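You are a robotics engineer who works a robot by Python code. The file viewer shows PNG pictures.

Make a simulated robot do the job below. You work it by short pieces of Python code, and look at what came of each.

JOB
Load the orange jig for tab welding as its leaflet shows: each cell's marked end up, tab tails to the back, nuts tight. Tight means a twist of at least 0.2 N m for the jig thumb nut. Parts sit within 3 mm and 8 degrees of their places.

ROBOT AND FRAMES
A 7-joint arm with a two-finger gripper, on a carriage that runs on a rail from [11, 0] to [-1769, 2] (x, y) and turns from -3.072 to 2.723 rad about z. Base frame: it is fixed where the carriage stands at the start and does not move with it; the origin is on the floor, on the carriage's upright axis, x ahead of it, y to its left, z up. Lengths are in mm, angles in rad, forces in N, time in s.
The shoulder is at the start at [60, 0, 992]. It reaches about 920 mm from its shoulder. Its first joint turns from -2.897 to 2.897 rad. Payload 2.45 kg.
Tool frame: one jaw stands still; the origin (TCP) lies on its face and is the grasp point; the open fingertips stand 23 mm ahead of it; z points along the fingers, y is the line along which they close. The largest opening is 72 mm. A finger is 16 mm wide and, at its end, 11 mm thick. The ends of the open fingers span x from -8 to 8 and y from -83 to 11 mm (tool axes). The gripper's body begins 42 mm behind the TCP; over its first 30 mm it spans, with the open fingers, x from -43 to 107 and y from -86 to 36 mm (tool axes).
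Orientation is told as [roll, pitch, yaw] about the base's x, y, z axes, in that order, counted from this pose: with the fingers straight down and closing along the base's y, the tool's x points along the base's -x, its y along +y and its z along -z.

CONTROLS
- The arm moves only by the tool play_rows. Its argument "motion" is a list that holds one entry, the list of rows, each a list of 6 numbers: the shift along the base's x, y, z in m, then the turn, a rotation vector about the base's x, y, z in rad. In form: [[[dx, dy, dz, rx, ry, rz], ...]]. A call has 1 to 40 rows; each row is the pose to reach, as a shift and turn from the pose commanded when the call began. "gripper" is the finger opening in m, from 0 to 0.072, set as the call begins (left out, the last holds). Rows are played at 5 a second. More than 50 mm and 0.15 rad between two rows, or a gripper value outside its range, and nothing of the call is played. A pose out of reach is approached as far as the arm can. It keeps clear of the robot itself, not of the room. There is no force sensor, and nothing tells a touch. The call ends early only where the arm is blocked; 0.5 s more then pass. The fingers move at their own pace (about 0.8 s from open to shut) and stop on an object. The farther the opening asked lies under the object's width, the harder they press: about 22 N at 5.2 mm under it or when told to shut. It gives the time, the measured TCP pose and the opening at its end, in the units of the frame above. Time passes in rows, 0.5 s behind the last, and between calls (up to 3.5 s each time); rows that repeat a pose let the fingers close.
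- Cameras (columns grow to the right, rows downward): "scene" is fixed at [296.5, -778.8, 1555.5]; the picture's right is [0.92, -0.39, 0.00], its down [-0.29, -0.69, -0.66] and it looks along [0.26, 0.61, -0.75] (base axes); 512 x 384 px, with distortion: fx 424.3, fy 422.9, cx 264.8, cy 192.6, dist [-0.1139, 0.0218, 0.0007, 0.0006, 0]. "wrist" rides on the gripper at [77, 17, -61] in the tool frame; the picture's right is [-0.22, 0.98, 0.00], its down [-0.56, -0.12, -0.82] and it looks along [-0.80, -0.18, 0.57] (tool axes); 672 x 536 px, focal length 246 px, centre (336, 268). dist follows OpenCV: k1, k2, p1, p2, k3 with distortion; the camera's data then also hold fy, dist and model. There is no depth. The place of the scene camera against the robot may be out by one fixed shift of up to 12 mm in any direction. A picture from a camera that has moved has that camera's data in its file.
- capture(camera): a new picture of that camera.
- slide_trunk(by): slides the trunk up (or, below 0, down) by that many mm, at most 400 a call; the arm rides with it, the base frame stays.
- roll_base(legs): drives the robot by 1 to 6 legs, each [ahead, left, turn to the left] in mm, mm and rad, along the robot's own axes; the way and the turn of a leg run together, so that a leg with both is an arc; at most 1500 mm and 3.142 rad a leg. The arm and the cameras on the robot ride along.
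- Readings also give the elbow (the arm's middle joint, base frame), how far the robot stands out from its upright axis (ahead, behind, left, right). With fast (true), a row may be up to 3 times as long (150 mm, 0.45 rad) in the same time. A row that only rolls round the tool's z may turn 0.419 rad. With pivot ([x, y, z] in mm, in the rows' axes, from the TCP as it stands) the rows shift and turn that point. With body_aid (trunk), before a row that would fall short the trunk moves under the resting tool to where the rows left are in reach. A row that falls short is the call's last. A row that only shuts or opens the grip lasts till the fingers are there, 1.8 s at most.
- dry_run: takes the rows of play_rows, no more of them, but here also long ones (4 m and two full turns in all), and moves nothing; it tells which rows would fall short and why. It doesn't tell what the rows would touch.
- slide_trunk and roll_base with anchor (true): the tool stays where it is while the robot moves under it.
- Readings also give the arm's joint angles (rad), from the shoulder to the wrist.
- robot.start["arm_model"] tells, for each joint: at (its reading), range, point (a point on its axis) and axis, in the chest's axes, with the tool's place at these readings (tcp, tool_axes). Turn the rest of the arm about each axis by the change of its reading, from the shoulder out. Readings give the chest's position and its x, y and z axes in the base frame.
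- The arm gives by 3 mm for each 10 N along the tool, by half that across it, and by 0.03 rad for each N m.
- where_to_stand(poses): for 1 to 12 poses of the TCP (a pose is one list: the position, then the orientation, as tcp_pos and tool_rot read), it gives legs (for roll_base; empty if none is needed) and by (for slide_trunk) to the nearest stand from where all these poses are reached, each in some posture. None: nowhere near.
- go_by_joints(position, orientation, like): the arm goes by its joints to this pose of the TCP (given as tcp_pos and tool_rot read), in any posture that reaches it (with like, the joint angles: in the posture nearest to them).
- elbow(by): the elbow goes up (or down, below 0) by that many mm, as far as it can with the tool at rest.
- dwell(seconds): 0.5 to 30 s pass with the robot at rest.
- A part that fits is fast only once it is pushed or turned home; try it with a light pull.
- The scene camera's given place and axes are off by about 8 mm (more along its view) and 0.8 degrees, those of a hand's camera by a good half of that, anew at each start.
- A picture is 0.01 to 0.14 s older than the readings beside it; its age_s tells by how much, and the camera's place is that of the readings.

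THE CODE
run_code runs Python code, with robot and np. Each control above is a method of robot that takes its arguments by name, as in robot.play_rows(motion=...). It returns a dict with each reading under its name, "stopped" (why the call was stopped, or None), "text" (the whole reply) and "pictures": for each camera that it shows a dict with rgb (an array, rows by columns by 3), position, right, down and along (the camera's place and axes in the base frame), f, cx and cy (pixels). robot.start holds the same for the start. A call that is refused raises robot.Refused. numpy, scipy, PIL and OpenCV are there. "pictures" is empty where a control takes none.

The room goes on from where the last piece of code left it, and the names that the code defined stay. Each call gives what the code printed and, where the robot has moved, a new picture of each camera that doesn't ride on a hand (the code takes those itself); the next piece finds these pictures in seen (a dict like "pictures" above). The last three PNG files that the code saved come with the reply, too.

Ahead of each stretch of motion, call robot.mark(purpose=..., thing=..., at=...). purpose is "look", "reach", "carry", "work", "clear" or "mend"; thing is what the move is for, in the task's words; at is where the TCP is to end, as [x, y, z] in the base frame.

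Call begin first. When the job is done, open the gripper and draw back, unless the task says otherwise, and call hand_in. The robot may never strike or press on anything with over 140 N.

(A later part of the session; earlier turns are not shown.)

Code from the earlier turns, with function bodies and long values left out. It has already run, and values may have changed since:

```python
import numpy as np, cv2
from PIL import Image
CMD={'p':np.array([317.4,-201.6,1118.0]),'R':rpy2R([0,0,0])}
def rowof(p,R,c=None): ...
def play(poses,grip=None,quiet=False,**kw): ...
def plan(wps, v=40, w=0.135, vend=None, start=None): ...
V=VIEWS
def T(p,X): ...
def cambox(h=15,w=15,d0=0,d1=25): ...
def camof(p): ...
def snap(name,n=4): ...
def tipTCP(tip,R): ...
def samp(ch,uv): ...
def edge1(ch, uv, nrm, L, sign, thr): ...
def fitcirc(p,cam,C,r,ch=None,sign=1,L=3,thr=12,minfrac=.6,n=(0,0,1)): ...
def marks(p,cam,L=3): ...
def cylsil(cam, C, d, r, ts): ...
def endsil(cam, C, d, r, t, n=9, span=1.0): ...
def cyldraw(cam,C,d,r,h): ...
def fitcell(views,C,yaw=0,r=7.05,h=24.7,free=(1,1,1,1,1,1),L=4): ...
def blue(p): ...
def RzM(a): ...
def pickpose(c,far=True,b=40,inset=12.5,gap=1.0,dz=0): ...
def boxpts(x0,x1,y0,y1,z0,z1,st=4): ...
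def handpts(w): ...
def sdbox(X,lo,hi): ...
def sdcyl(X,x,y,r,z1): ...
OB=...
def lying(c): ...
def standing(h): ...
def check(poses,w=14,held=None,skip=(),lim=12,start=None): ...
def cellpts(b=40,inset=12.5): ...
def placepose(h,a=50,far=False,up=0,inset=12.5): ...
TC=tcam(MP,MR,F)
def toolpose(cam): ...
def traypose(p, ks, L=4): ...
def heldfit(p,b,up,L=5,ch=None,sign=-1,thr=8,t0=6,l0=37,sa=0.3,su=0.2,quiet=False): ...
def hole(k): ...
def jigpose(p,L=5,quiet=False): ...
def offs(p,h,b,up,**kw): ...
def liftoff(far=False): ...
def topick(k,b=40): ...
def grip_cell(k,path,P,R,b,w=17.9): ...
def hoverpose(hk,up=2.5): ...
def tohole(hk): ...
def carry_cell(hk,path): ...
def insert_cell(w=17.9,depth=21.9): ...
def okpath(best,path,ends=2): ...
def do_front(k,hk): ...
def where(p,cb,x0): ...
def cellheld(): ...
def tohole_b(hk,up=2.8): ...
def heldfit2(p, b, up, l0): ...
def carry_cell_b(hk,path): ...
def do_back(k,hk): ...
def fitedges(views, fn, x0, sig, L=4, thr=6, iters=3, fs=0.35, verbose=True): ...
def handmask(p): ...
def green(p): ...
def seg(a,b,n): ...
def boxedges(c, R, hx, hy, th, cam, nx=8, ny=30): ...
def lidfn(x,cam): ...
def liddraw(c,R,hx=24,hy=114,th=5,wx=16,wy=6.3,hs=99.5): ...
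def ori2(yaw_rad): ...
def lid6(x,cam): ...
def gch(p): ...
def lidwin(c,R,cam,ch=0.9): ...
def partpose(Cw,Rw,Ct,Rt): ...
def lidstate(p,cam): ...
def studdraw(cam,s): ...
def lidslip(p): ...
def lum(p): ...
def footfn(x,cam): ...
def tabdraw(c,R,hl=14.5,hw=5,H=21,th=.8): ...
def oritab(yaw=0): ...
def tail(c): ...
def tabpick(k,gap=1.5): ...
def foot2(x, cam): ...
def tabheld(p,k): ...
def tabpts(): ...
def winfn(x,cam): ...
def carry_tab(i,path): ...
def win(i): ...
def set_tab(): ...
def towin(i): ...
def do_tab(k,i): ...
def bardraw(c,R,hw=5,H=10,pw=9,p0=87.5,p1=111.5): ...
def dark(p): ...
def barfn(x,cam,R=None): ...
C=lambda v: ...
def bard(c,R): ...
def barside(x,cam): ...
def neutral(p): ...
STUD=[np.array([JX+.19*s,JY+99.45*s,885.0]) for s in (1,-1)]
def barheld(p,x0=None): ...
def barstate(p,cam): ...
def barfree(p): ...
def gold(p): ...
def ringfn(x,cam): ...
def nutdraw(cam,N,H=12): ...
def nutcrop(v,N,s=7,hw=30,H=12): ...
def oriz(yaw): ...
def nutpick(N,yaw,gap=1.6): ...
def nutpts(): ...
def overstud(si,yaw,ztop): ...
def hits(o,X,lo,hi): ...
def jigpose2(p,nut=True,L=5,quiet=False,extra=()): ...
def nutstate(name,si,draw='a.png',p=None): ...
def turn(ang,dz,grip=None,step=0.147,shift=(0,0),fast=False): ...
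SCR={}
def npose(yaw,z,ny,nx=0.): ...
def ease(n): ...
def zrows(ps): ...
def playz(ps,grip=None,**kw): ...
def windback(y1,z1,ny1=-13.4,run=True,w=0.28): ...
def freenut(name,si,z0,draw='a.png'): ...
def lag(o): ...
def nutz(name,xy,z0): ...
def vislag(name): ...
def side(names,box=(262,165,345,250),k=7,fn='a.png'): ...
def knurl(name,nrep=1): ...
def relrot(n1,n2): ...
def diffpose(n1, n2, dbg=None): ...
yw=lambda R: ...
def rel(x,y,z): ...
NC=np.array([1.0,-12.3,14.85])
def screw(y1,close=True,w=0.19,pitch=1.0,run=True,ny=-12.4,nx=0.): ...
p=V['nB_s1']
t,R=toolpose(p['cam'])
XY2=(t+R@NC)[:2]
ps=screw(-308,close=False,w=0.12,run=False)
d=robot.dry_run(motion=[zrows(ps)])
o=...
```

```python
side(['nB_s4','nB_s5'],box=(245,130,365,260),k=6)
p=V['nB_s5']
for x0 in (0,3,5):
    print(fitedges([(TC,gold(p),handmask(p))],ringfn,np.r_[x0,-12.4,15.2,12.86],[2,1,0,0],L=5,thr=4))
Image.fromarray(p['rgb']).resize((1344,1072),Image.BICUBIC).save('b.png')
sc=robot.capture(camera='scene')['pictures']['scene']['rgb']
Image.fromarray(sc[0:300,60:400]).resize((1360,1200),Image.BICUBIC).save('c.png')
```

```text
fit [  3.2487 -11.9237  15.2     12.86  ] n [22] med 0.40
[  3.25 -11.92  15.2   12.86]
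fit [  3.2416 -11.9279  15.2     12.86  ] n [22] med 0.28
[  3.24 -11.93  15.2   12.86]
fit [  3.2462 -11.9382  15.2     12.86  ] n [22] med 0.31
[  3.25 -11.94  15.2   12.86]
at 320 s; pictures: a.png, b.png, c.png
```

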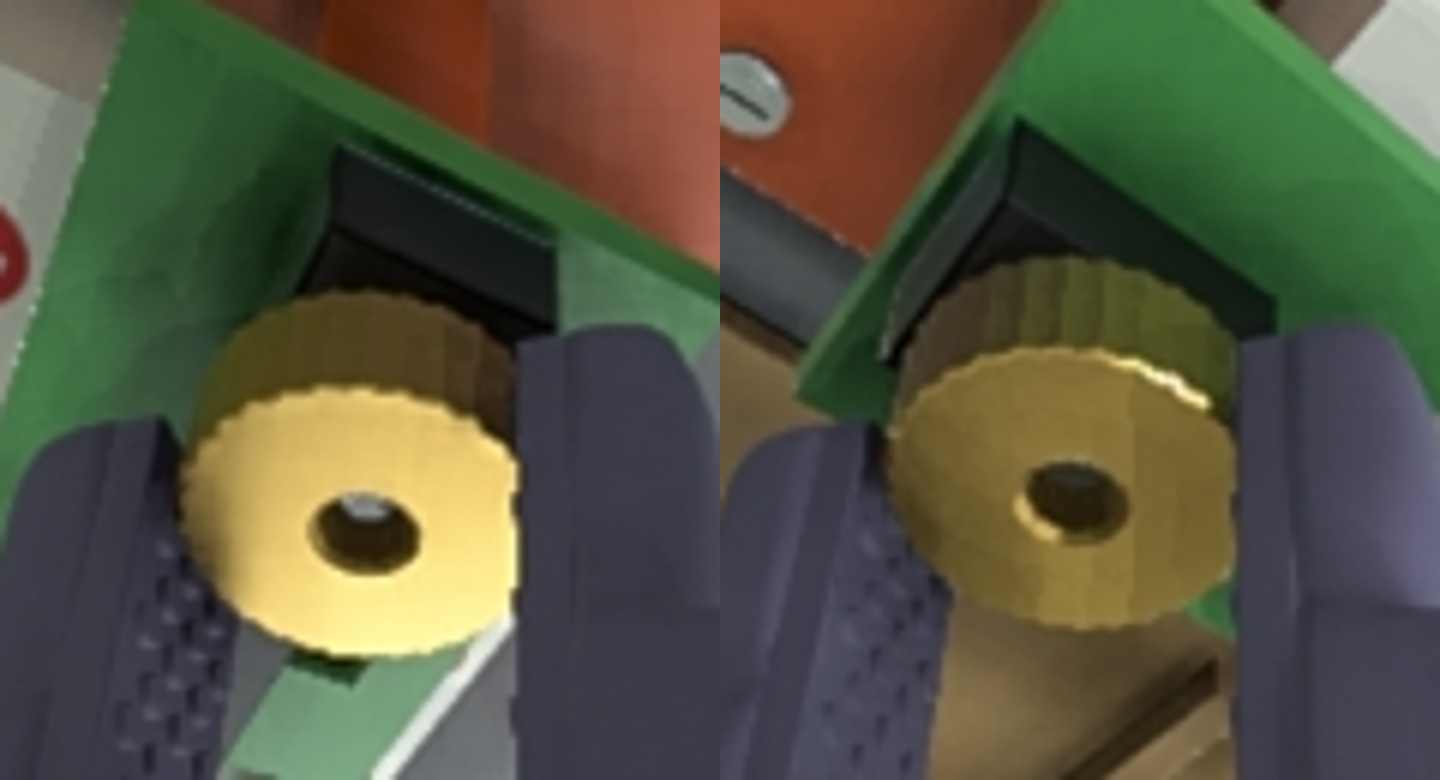

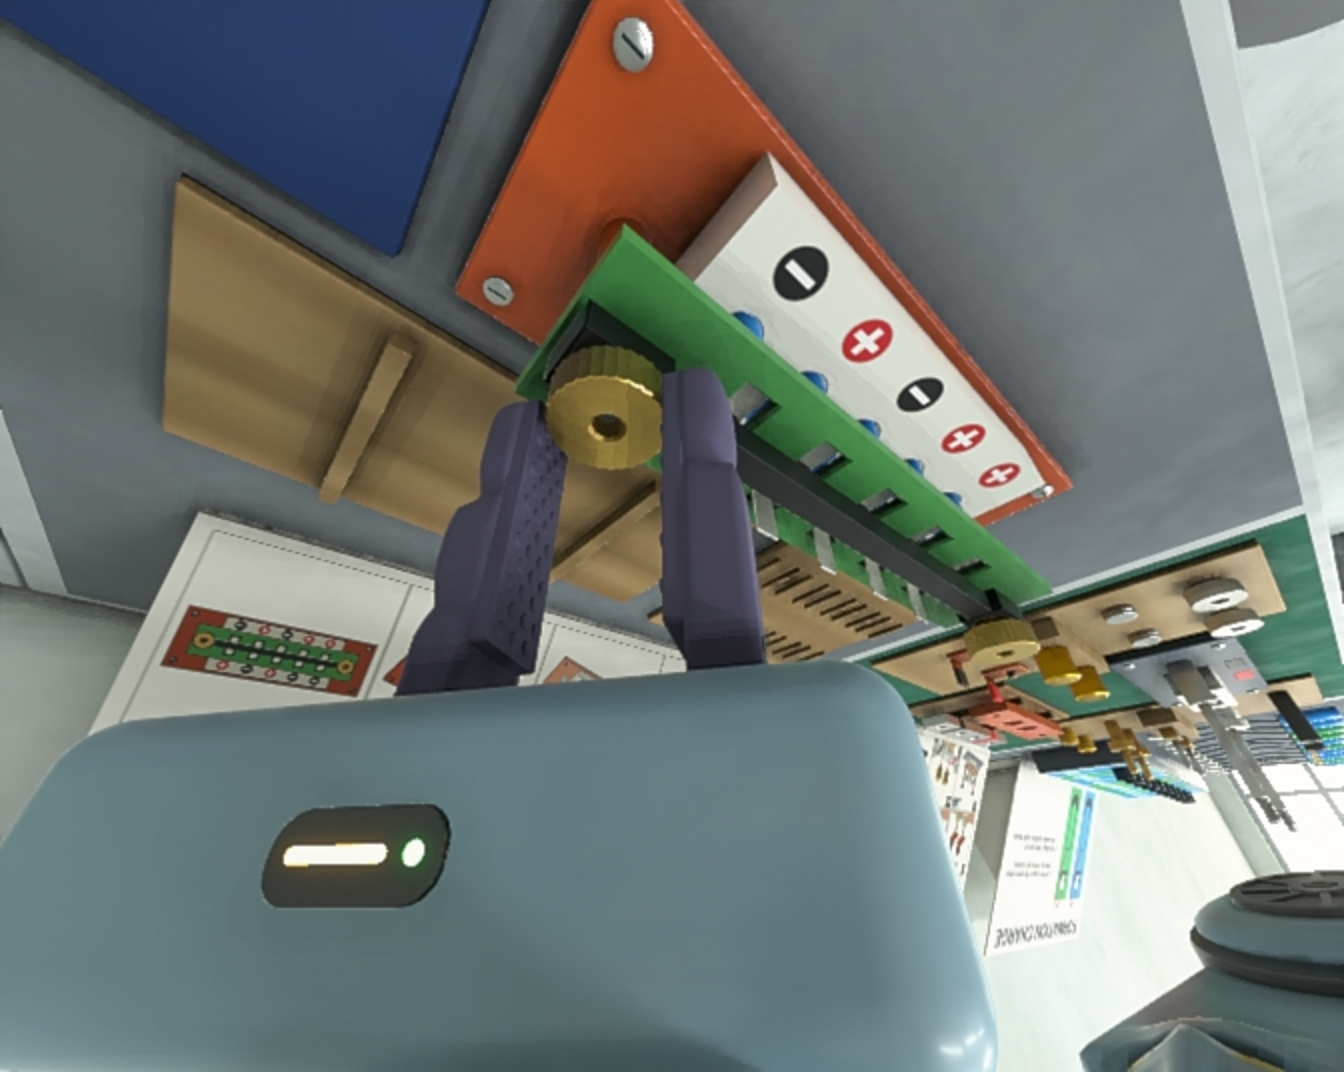

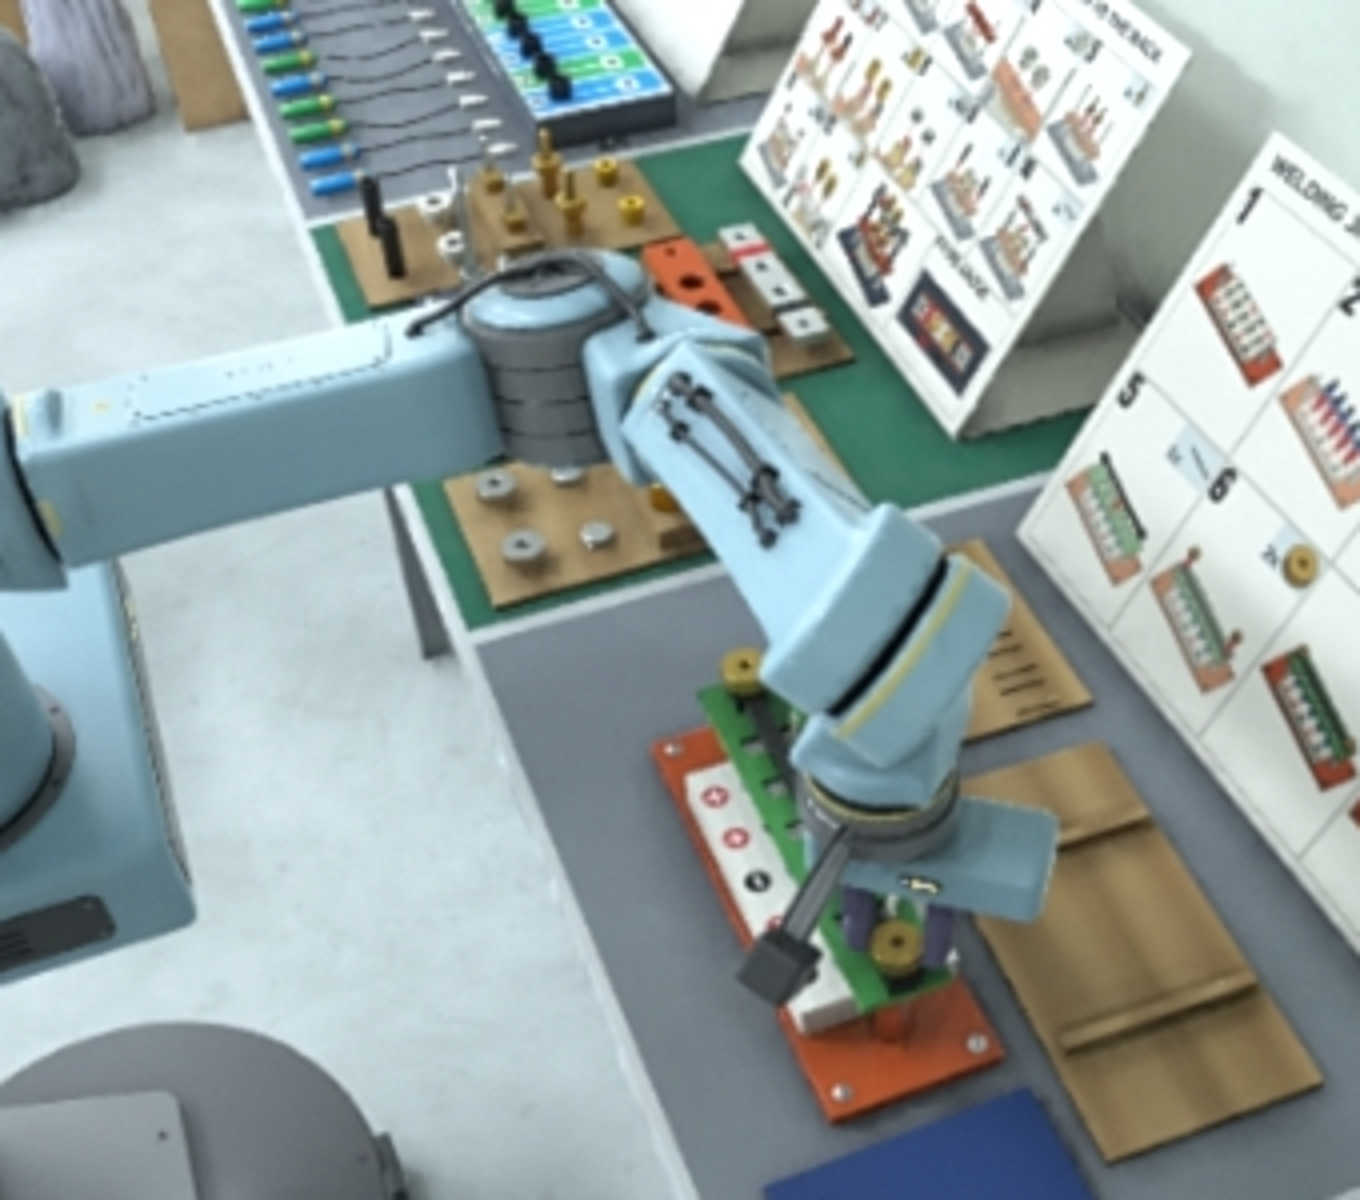

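```python
robot.mark(purpose="clear", thing="jig thumb nut (second stud)", at=[float(v) for v in CMD['p']])
o=playz([(CMD['p'].copy(),CMD['R'])],grip=33);print('lag',lag(o))
print('vis',vislag('nB_o1'))
def torque(n1,n2,r,dbg=None):
    x=diffpose(n1,n2,dbg);R=toolpose(V[n1]['cam'])[1]
    Fo=-(R.T@x[:3])/np.array([.15,.15,.3]);M=-(R.T@x[3:])/0.03
    T=-(M[2]+np.cross(-np.r_[r,0]/1e3,Fo)[2]);print('torque about the nut axis %.3f N m'%T);return T
torque('nB_s5','nB_o1',[3.2,-12.2],'b.png')
side(['nB_s5','nB_o1'],box=(225,130,365,260),k=5)
```

```text
t 320.7 tcp [ 500.8 -361.9  904.9] err [0.45 0.01 1.22] rerr(mrad) [-6.06 -2.87 -4.56] grip 32.6 q [ 0.01  1.52 -1.78  1.55  0.74  2.21  3.02] stopped None
lag -4.57121103705127
jig2: shift [-0.16  1.28  0.02] rot [  3.29 -11.4    0.42] bias [0.06 0.04] n [240, 130] med 0.10
vis -3.670878529423871
n 373 med 0.099 shift(tool) [-0.16  0.36  0.47] rot(tool, mrad) [ 0.99  0.51 10.91] F [ 1.08 -2.4  -1.58] M [-0.03 -0.02 -0.36] torque about nut 0.377
torque about the nut axis 0.369 N m
at 321 s; pictures: scene, b.png, a.png
```

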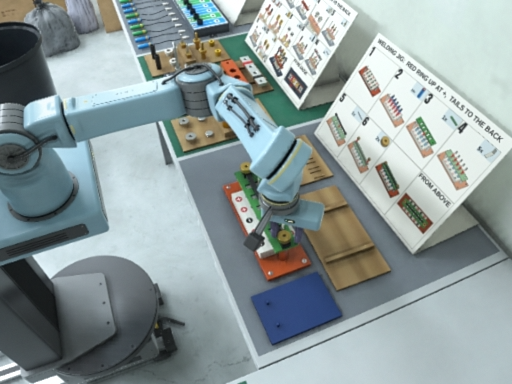

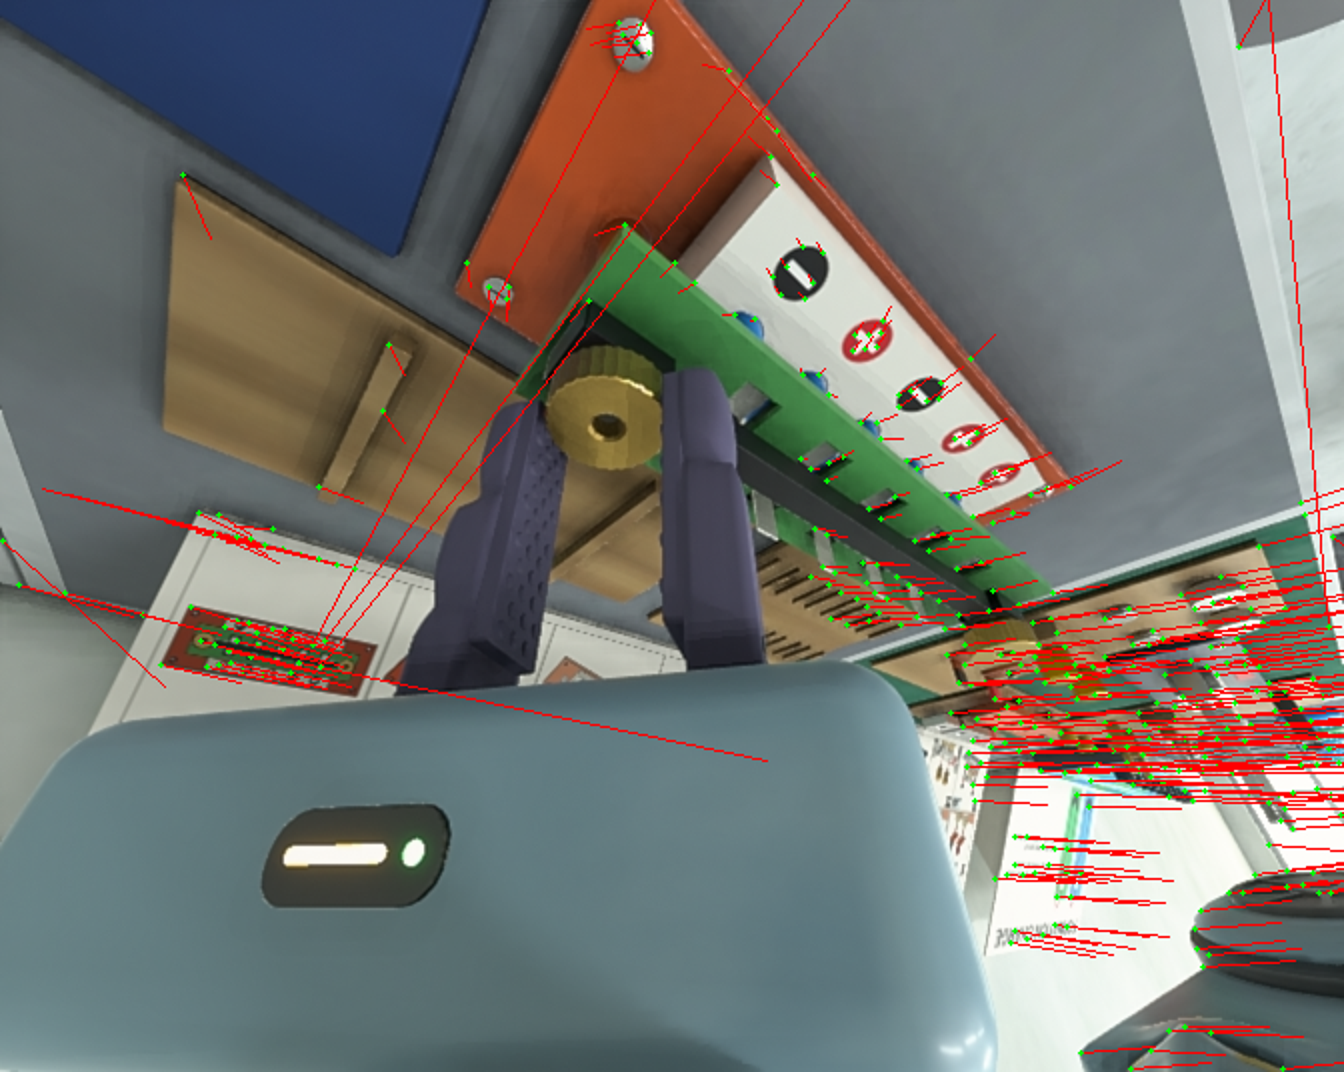

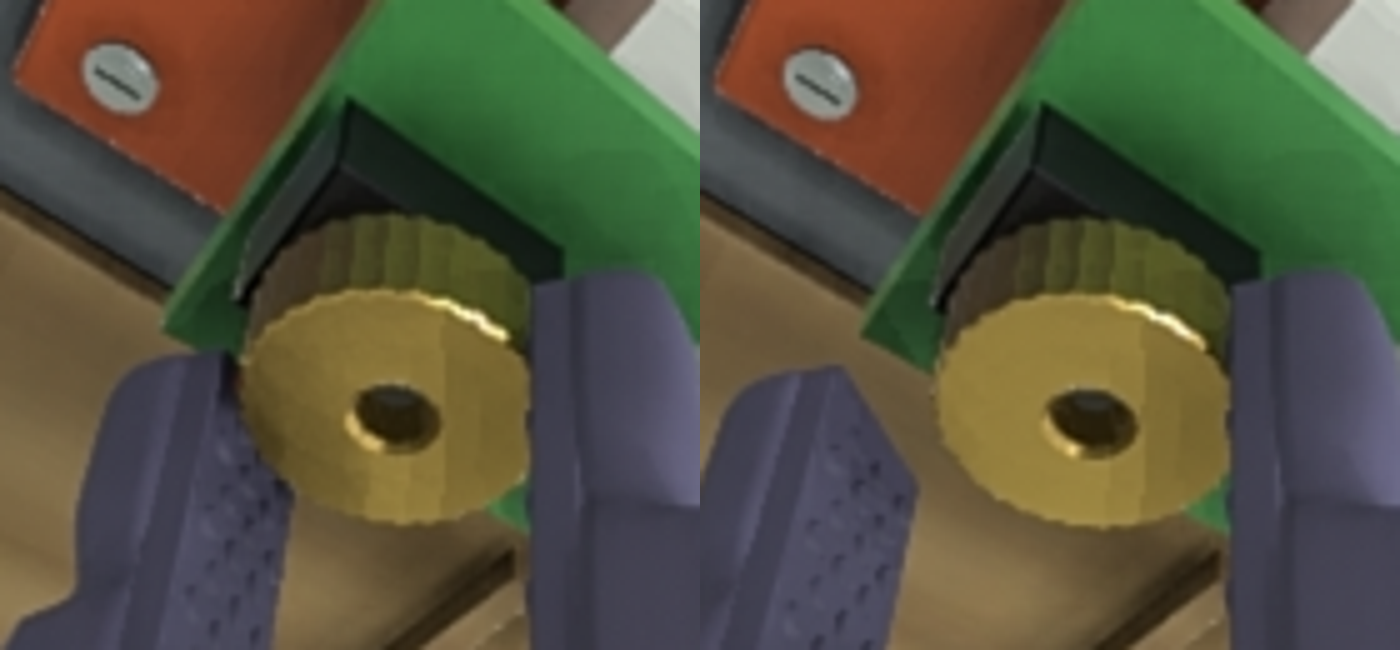

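```python
OB['nutB2']=lambda X:sdcyl(X,STUD[1][0],STUD[1][1],13,888.8)
pa=CMD['p'].copy();Ra=CMD['R']
pe=np.array([505,-275,1040.])
first=[(pa+Ra[:,1]*2+[0,0,2],Ra),(pa+Ra[:,1]*2.8+[0,0,12],Ra),(pa+Ra[:,1]*2.8+[0,0,26],oriz(55))]
path=first+plan([(np.array([500,-345,975.]),oriz(105)),(pe,oriz(170))],start=first[-1])
bb=check(path,33);d=robot.dry_run(motion=[[rowof(a,b) for a,b in path]]);print(d['text'])
if 'every row' in d['text']:
    robot.mark(purpose="clear", thing="loaded welding jig", at=[float(v) for v in pe])
    o=play(path);print(o['text'])
    p=snap('final')
    Image.fromarray(p['rgb'][0:260,120:560]).resize((1760,1040),Image.BICUBIC).save('a.png')
    sc=robot.capture(camera='scene')['pictures']['scene']['rgb']
    s0=robot.start['pictures']['scene']['rgb']
    Image.fromarray(np.hstack([s0,sc])).resize((2048,768),Image.BICUBIC).save('b.png')
```

```text
rows 19 near: {'fixed/nutB2': (0.2, 1), 'moving/nutB2': (5.0, 2), 'fixed/bar': (6.3, 1), 'moving/bar': (8.2, 1), 'fixed/stud2': (10.1, 1)}
every row is in reach
t 325.0 tcp [ 504.5 -275.  1040.9] err [-0.5  0.   0.9] rerr(mrad) [-3.59  2.67 -2.06] grip 32.6 q [-0.21  0.94 -1.47  1.58  0.38  1.78  1.45] stopped None
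t: 325.0
tcp_pos: [504.5, -275.0, 1040.9]
tool_rot: [0.004, -0.002, 2.965]
grip_width: 32.6
joint angles: [-0.209, 0.942, -1.47, 1.58, 0.382, 1.785, 1.452]
elbow: [391.2, 32.7, 1228.2]
joints allow a turn about the tool's z of: [2.443, -5.411]
trunk travel left (down, up): [-475.0, 115.0]
robot x, y, heading: [1.5, -1.8, 0.0]
stands out: [608.0, 1979.0, 218.0, 329.0]
chest position: [1.1, 0.4, 991.6]
chest axes: [[1.0, 0.0, 0.0], [0.0, 1.0, 0.0], [0.0, 0.0, 1.0]]
at 325 s; pictures: scene, a.png
```

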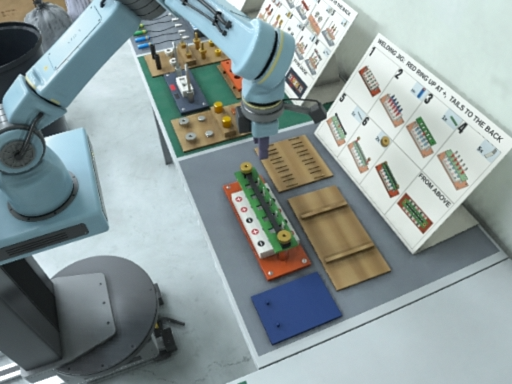

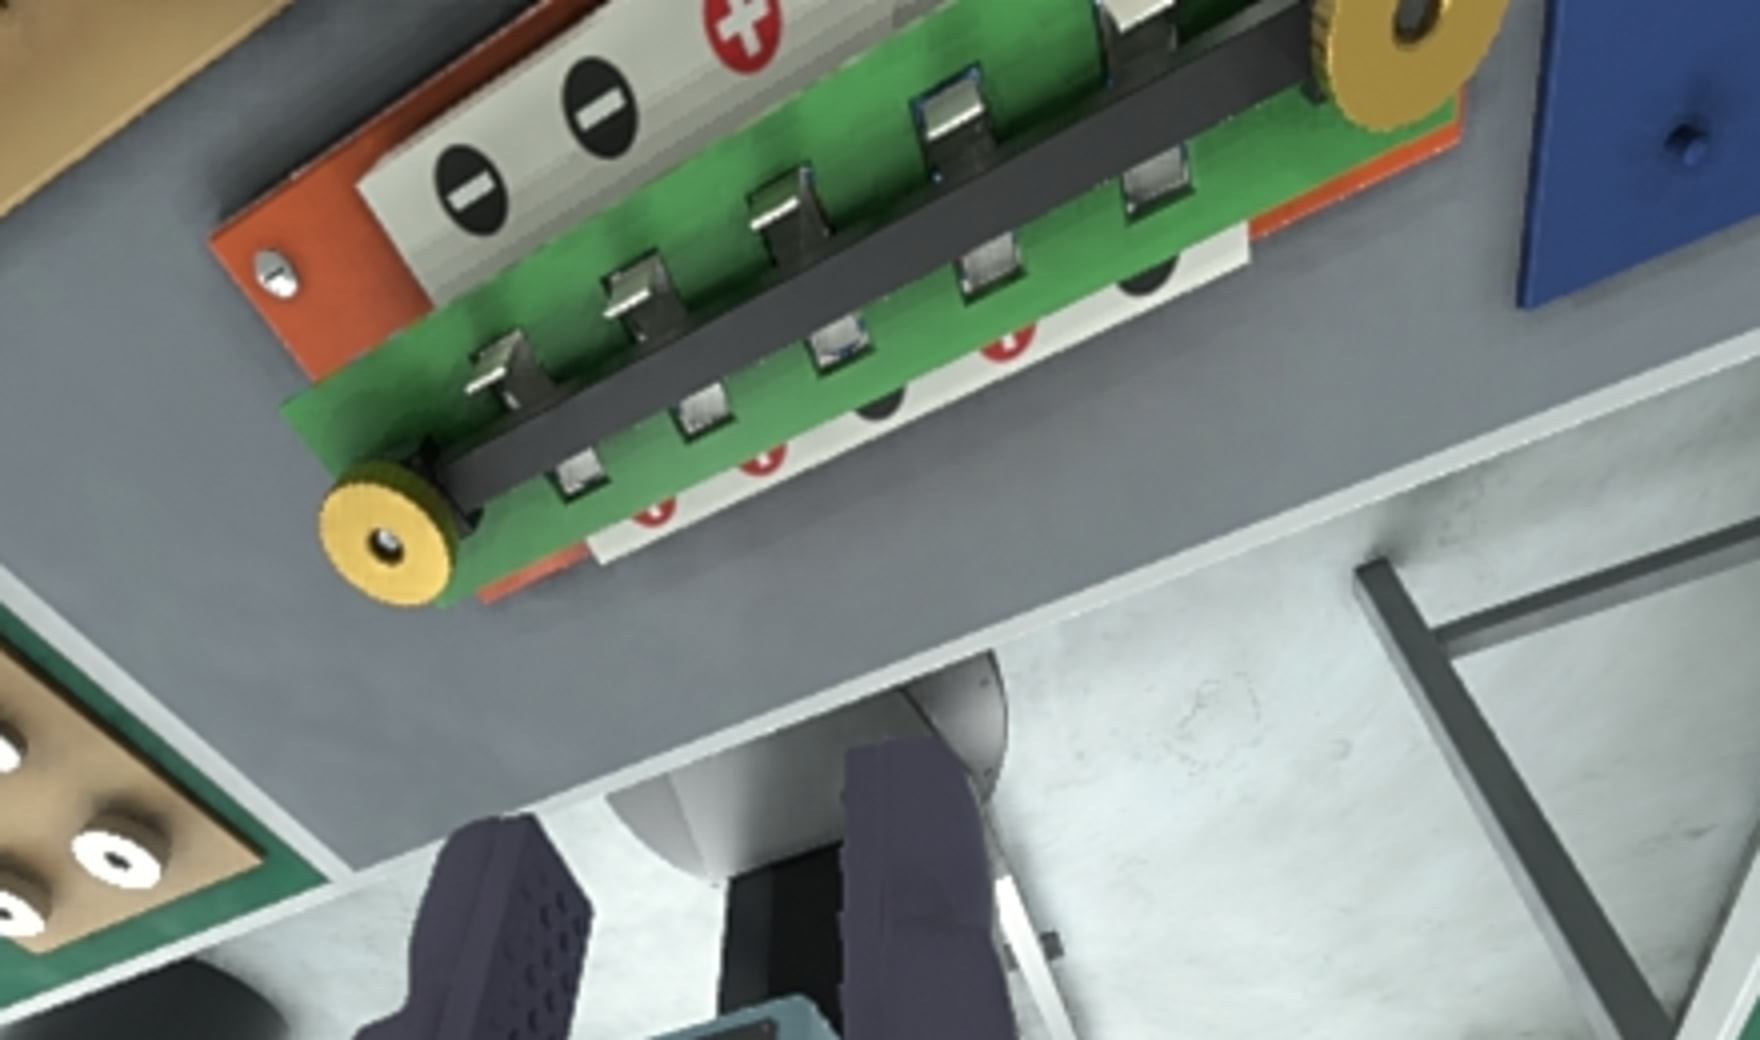

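```python
s0=robot.start['pictures']['scene']['rgb'];sc=robot.capture(camera='scene')['pictures']['scene']['rgb']
f=lambda a:Image.fromarray(a[0:384,90:512]).resize((1055,960),Image.BICUBIC)
f(s0).save('s0.png');f(sc).save('s1.png')
```

```text
at 325 s; pictures: s0.png, s1.png
```

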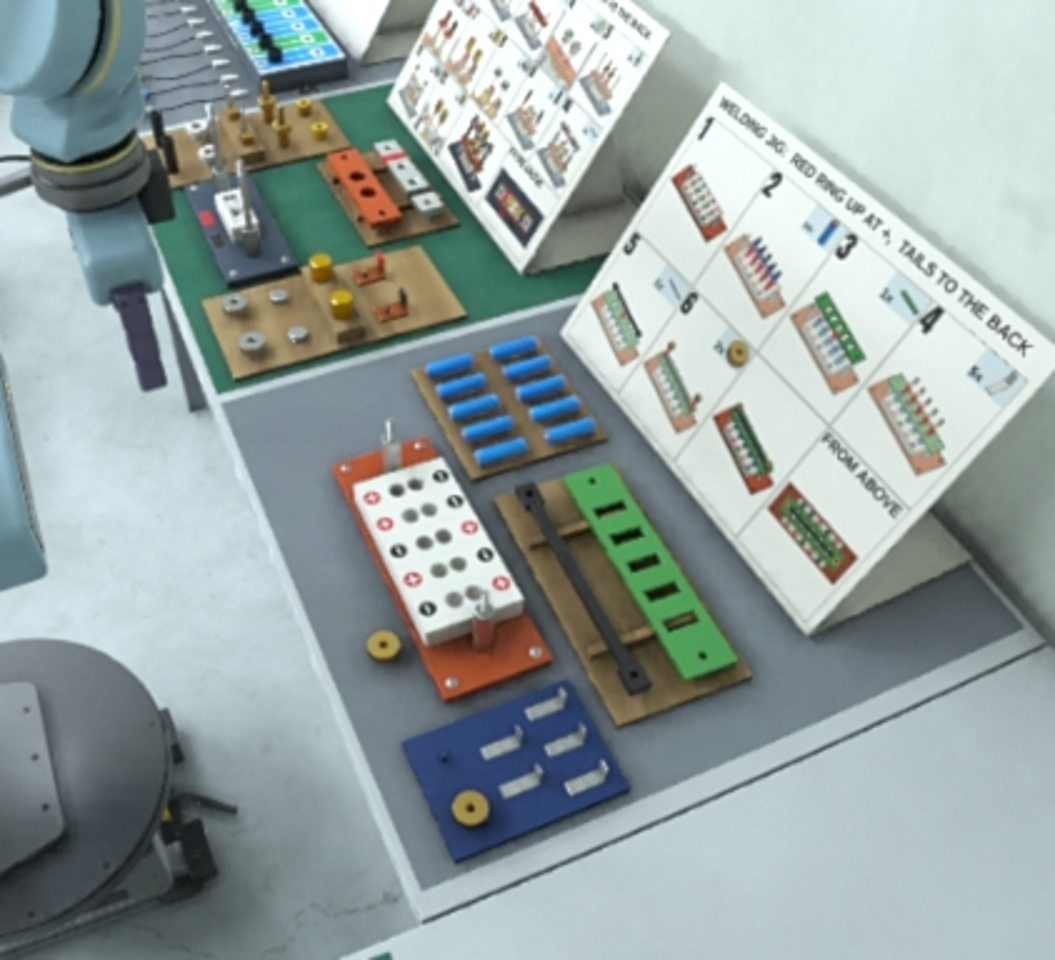

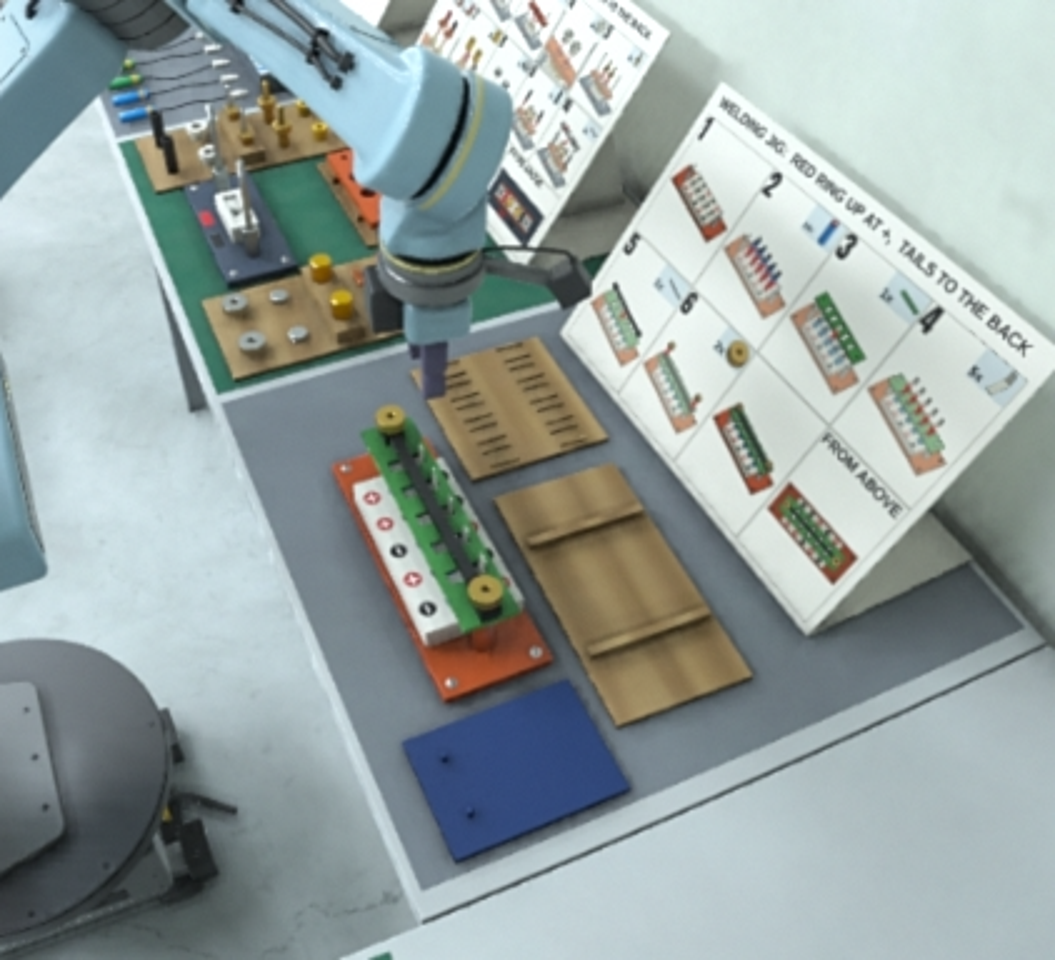

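Request:
hand_in()

```text
Handed in.
```

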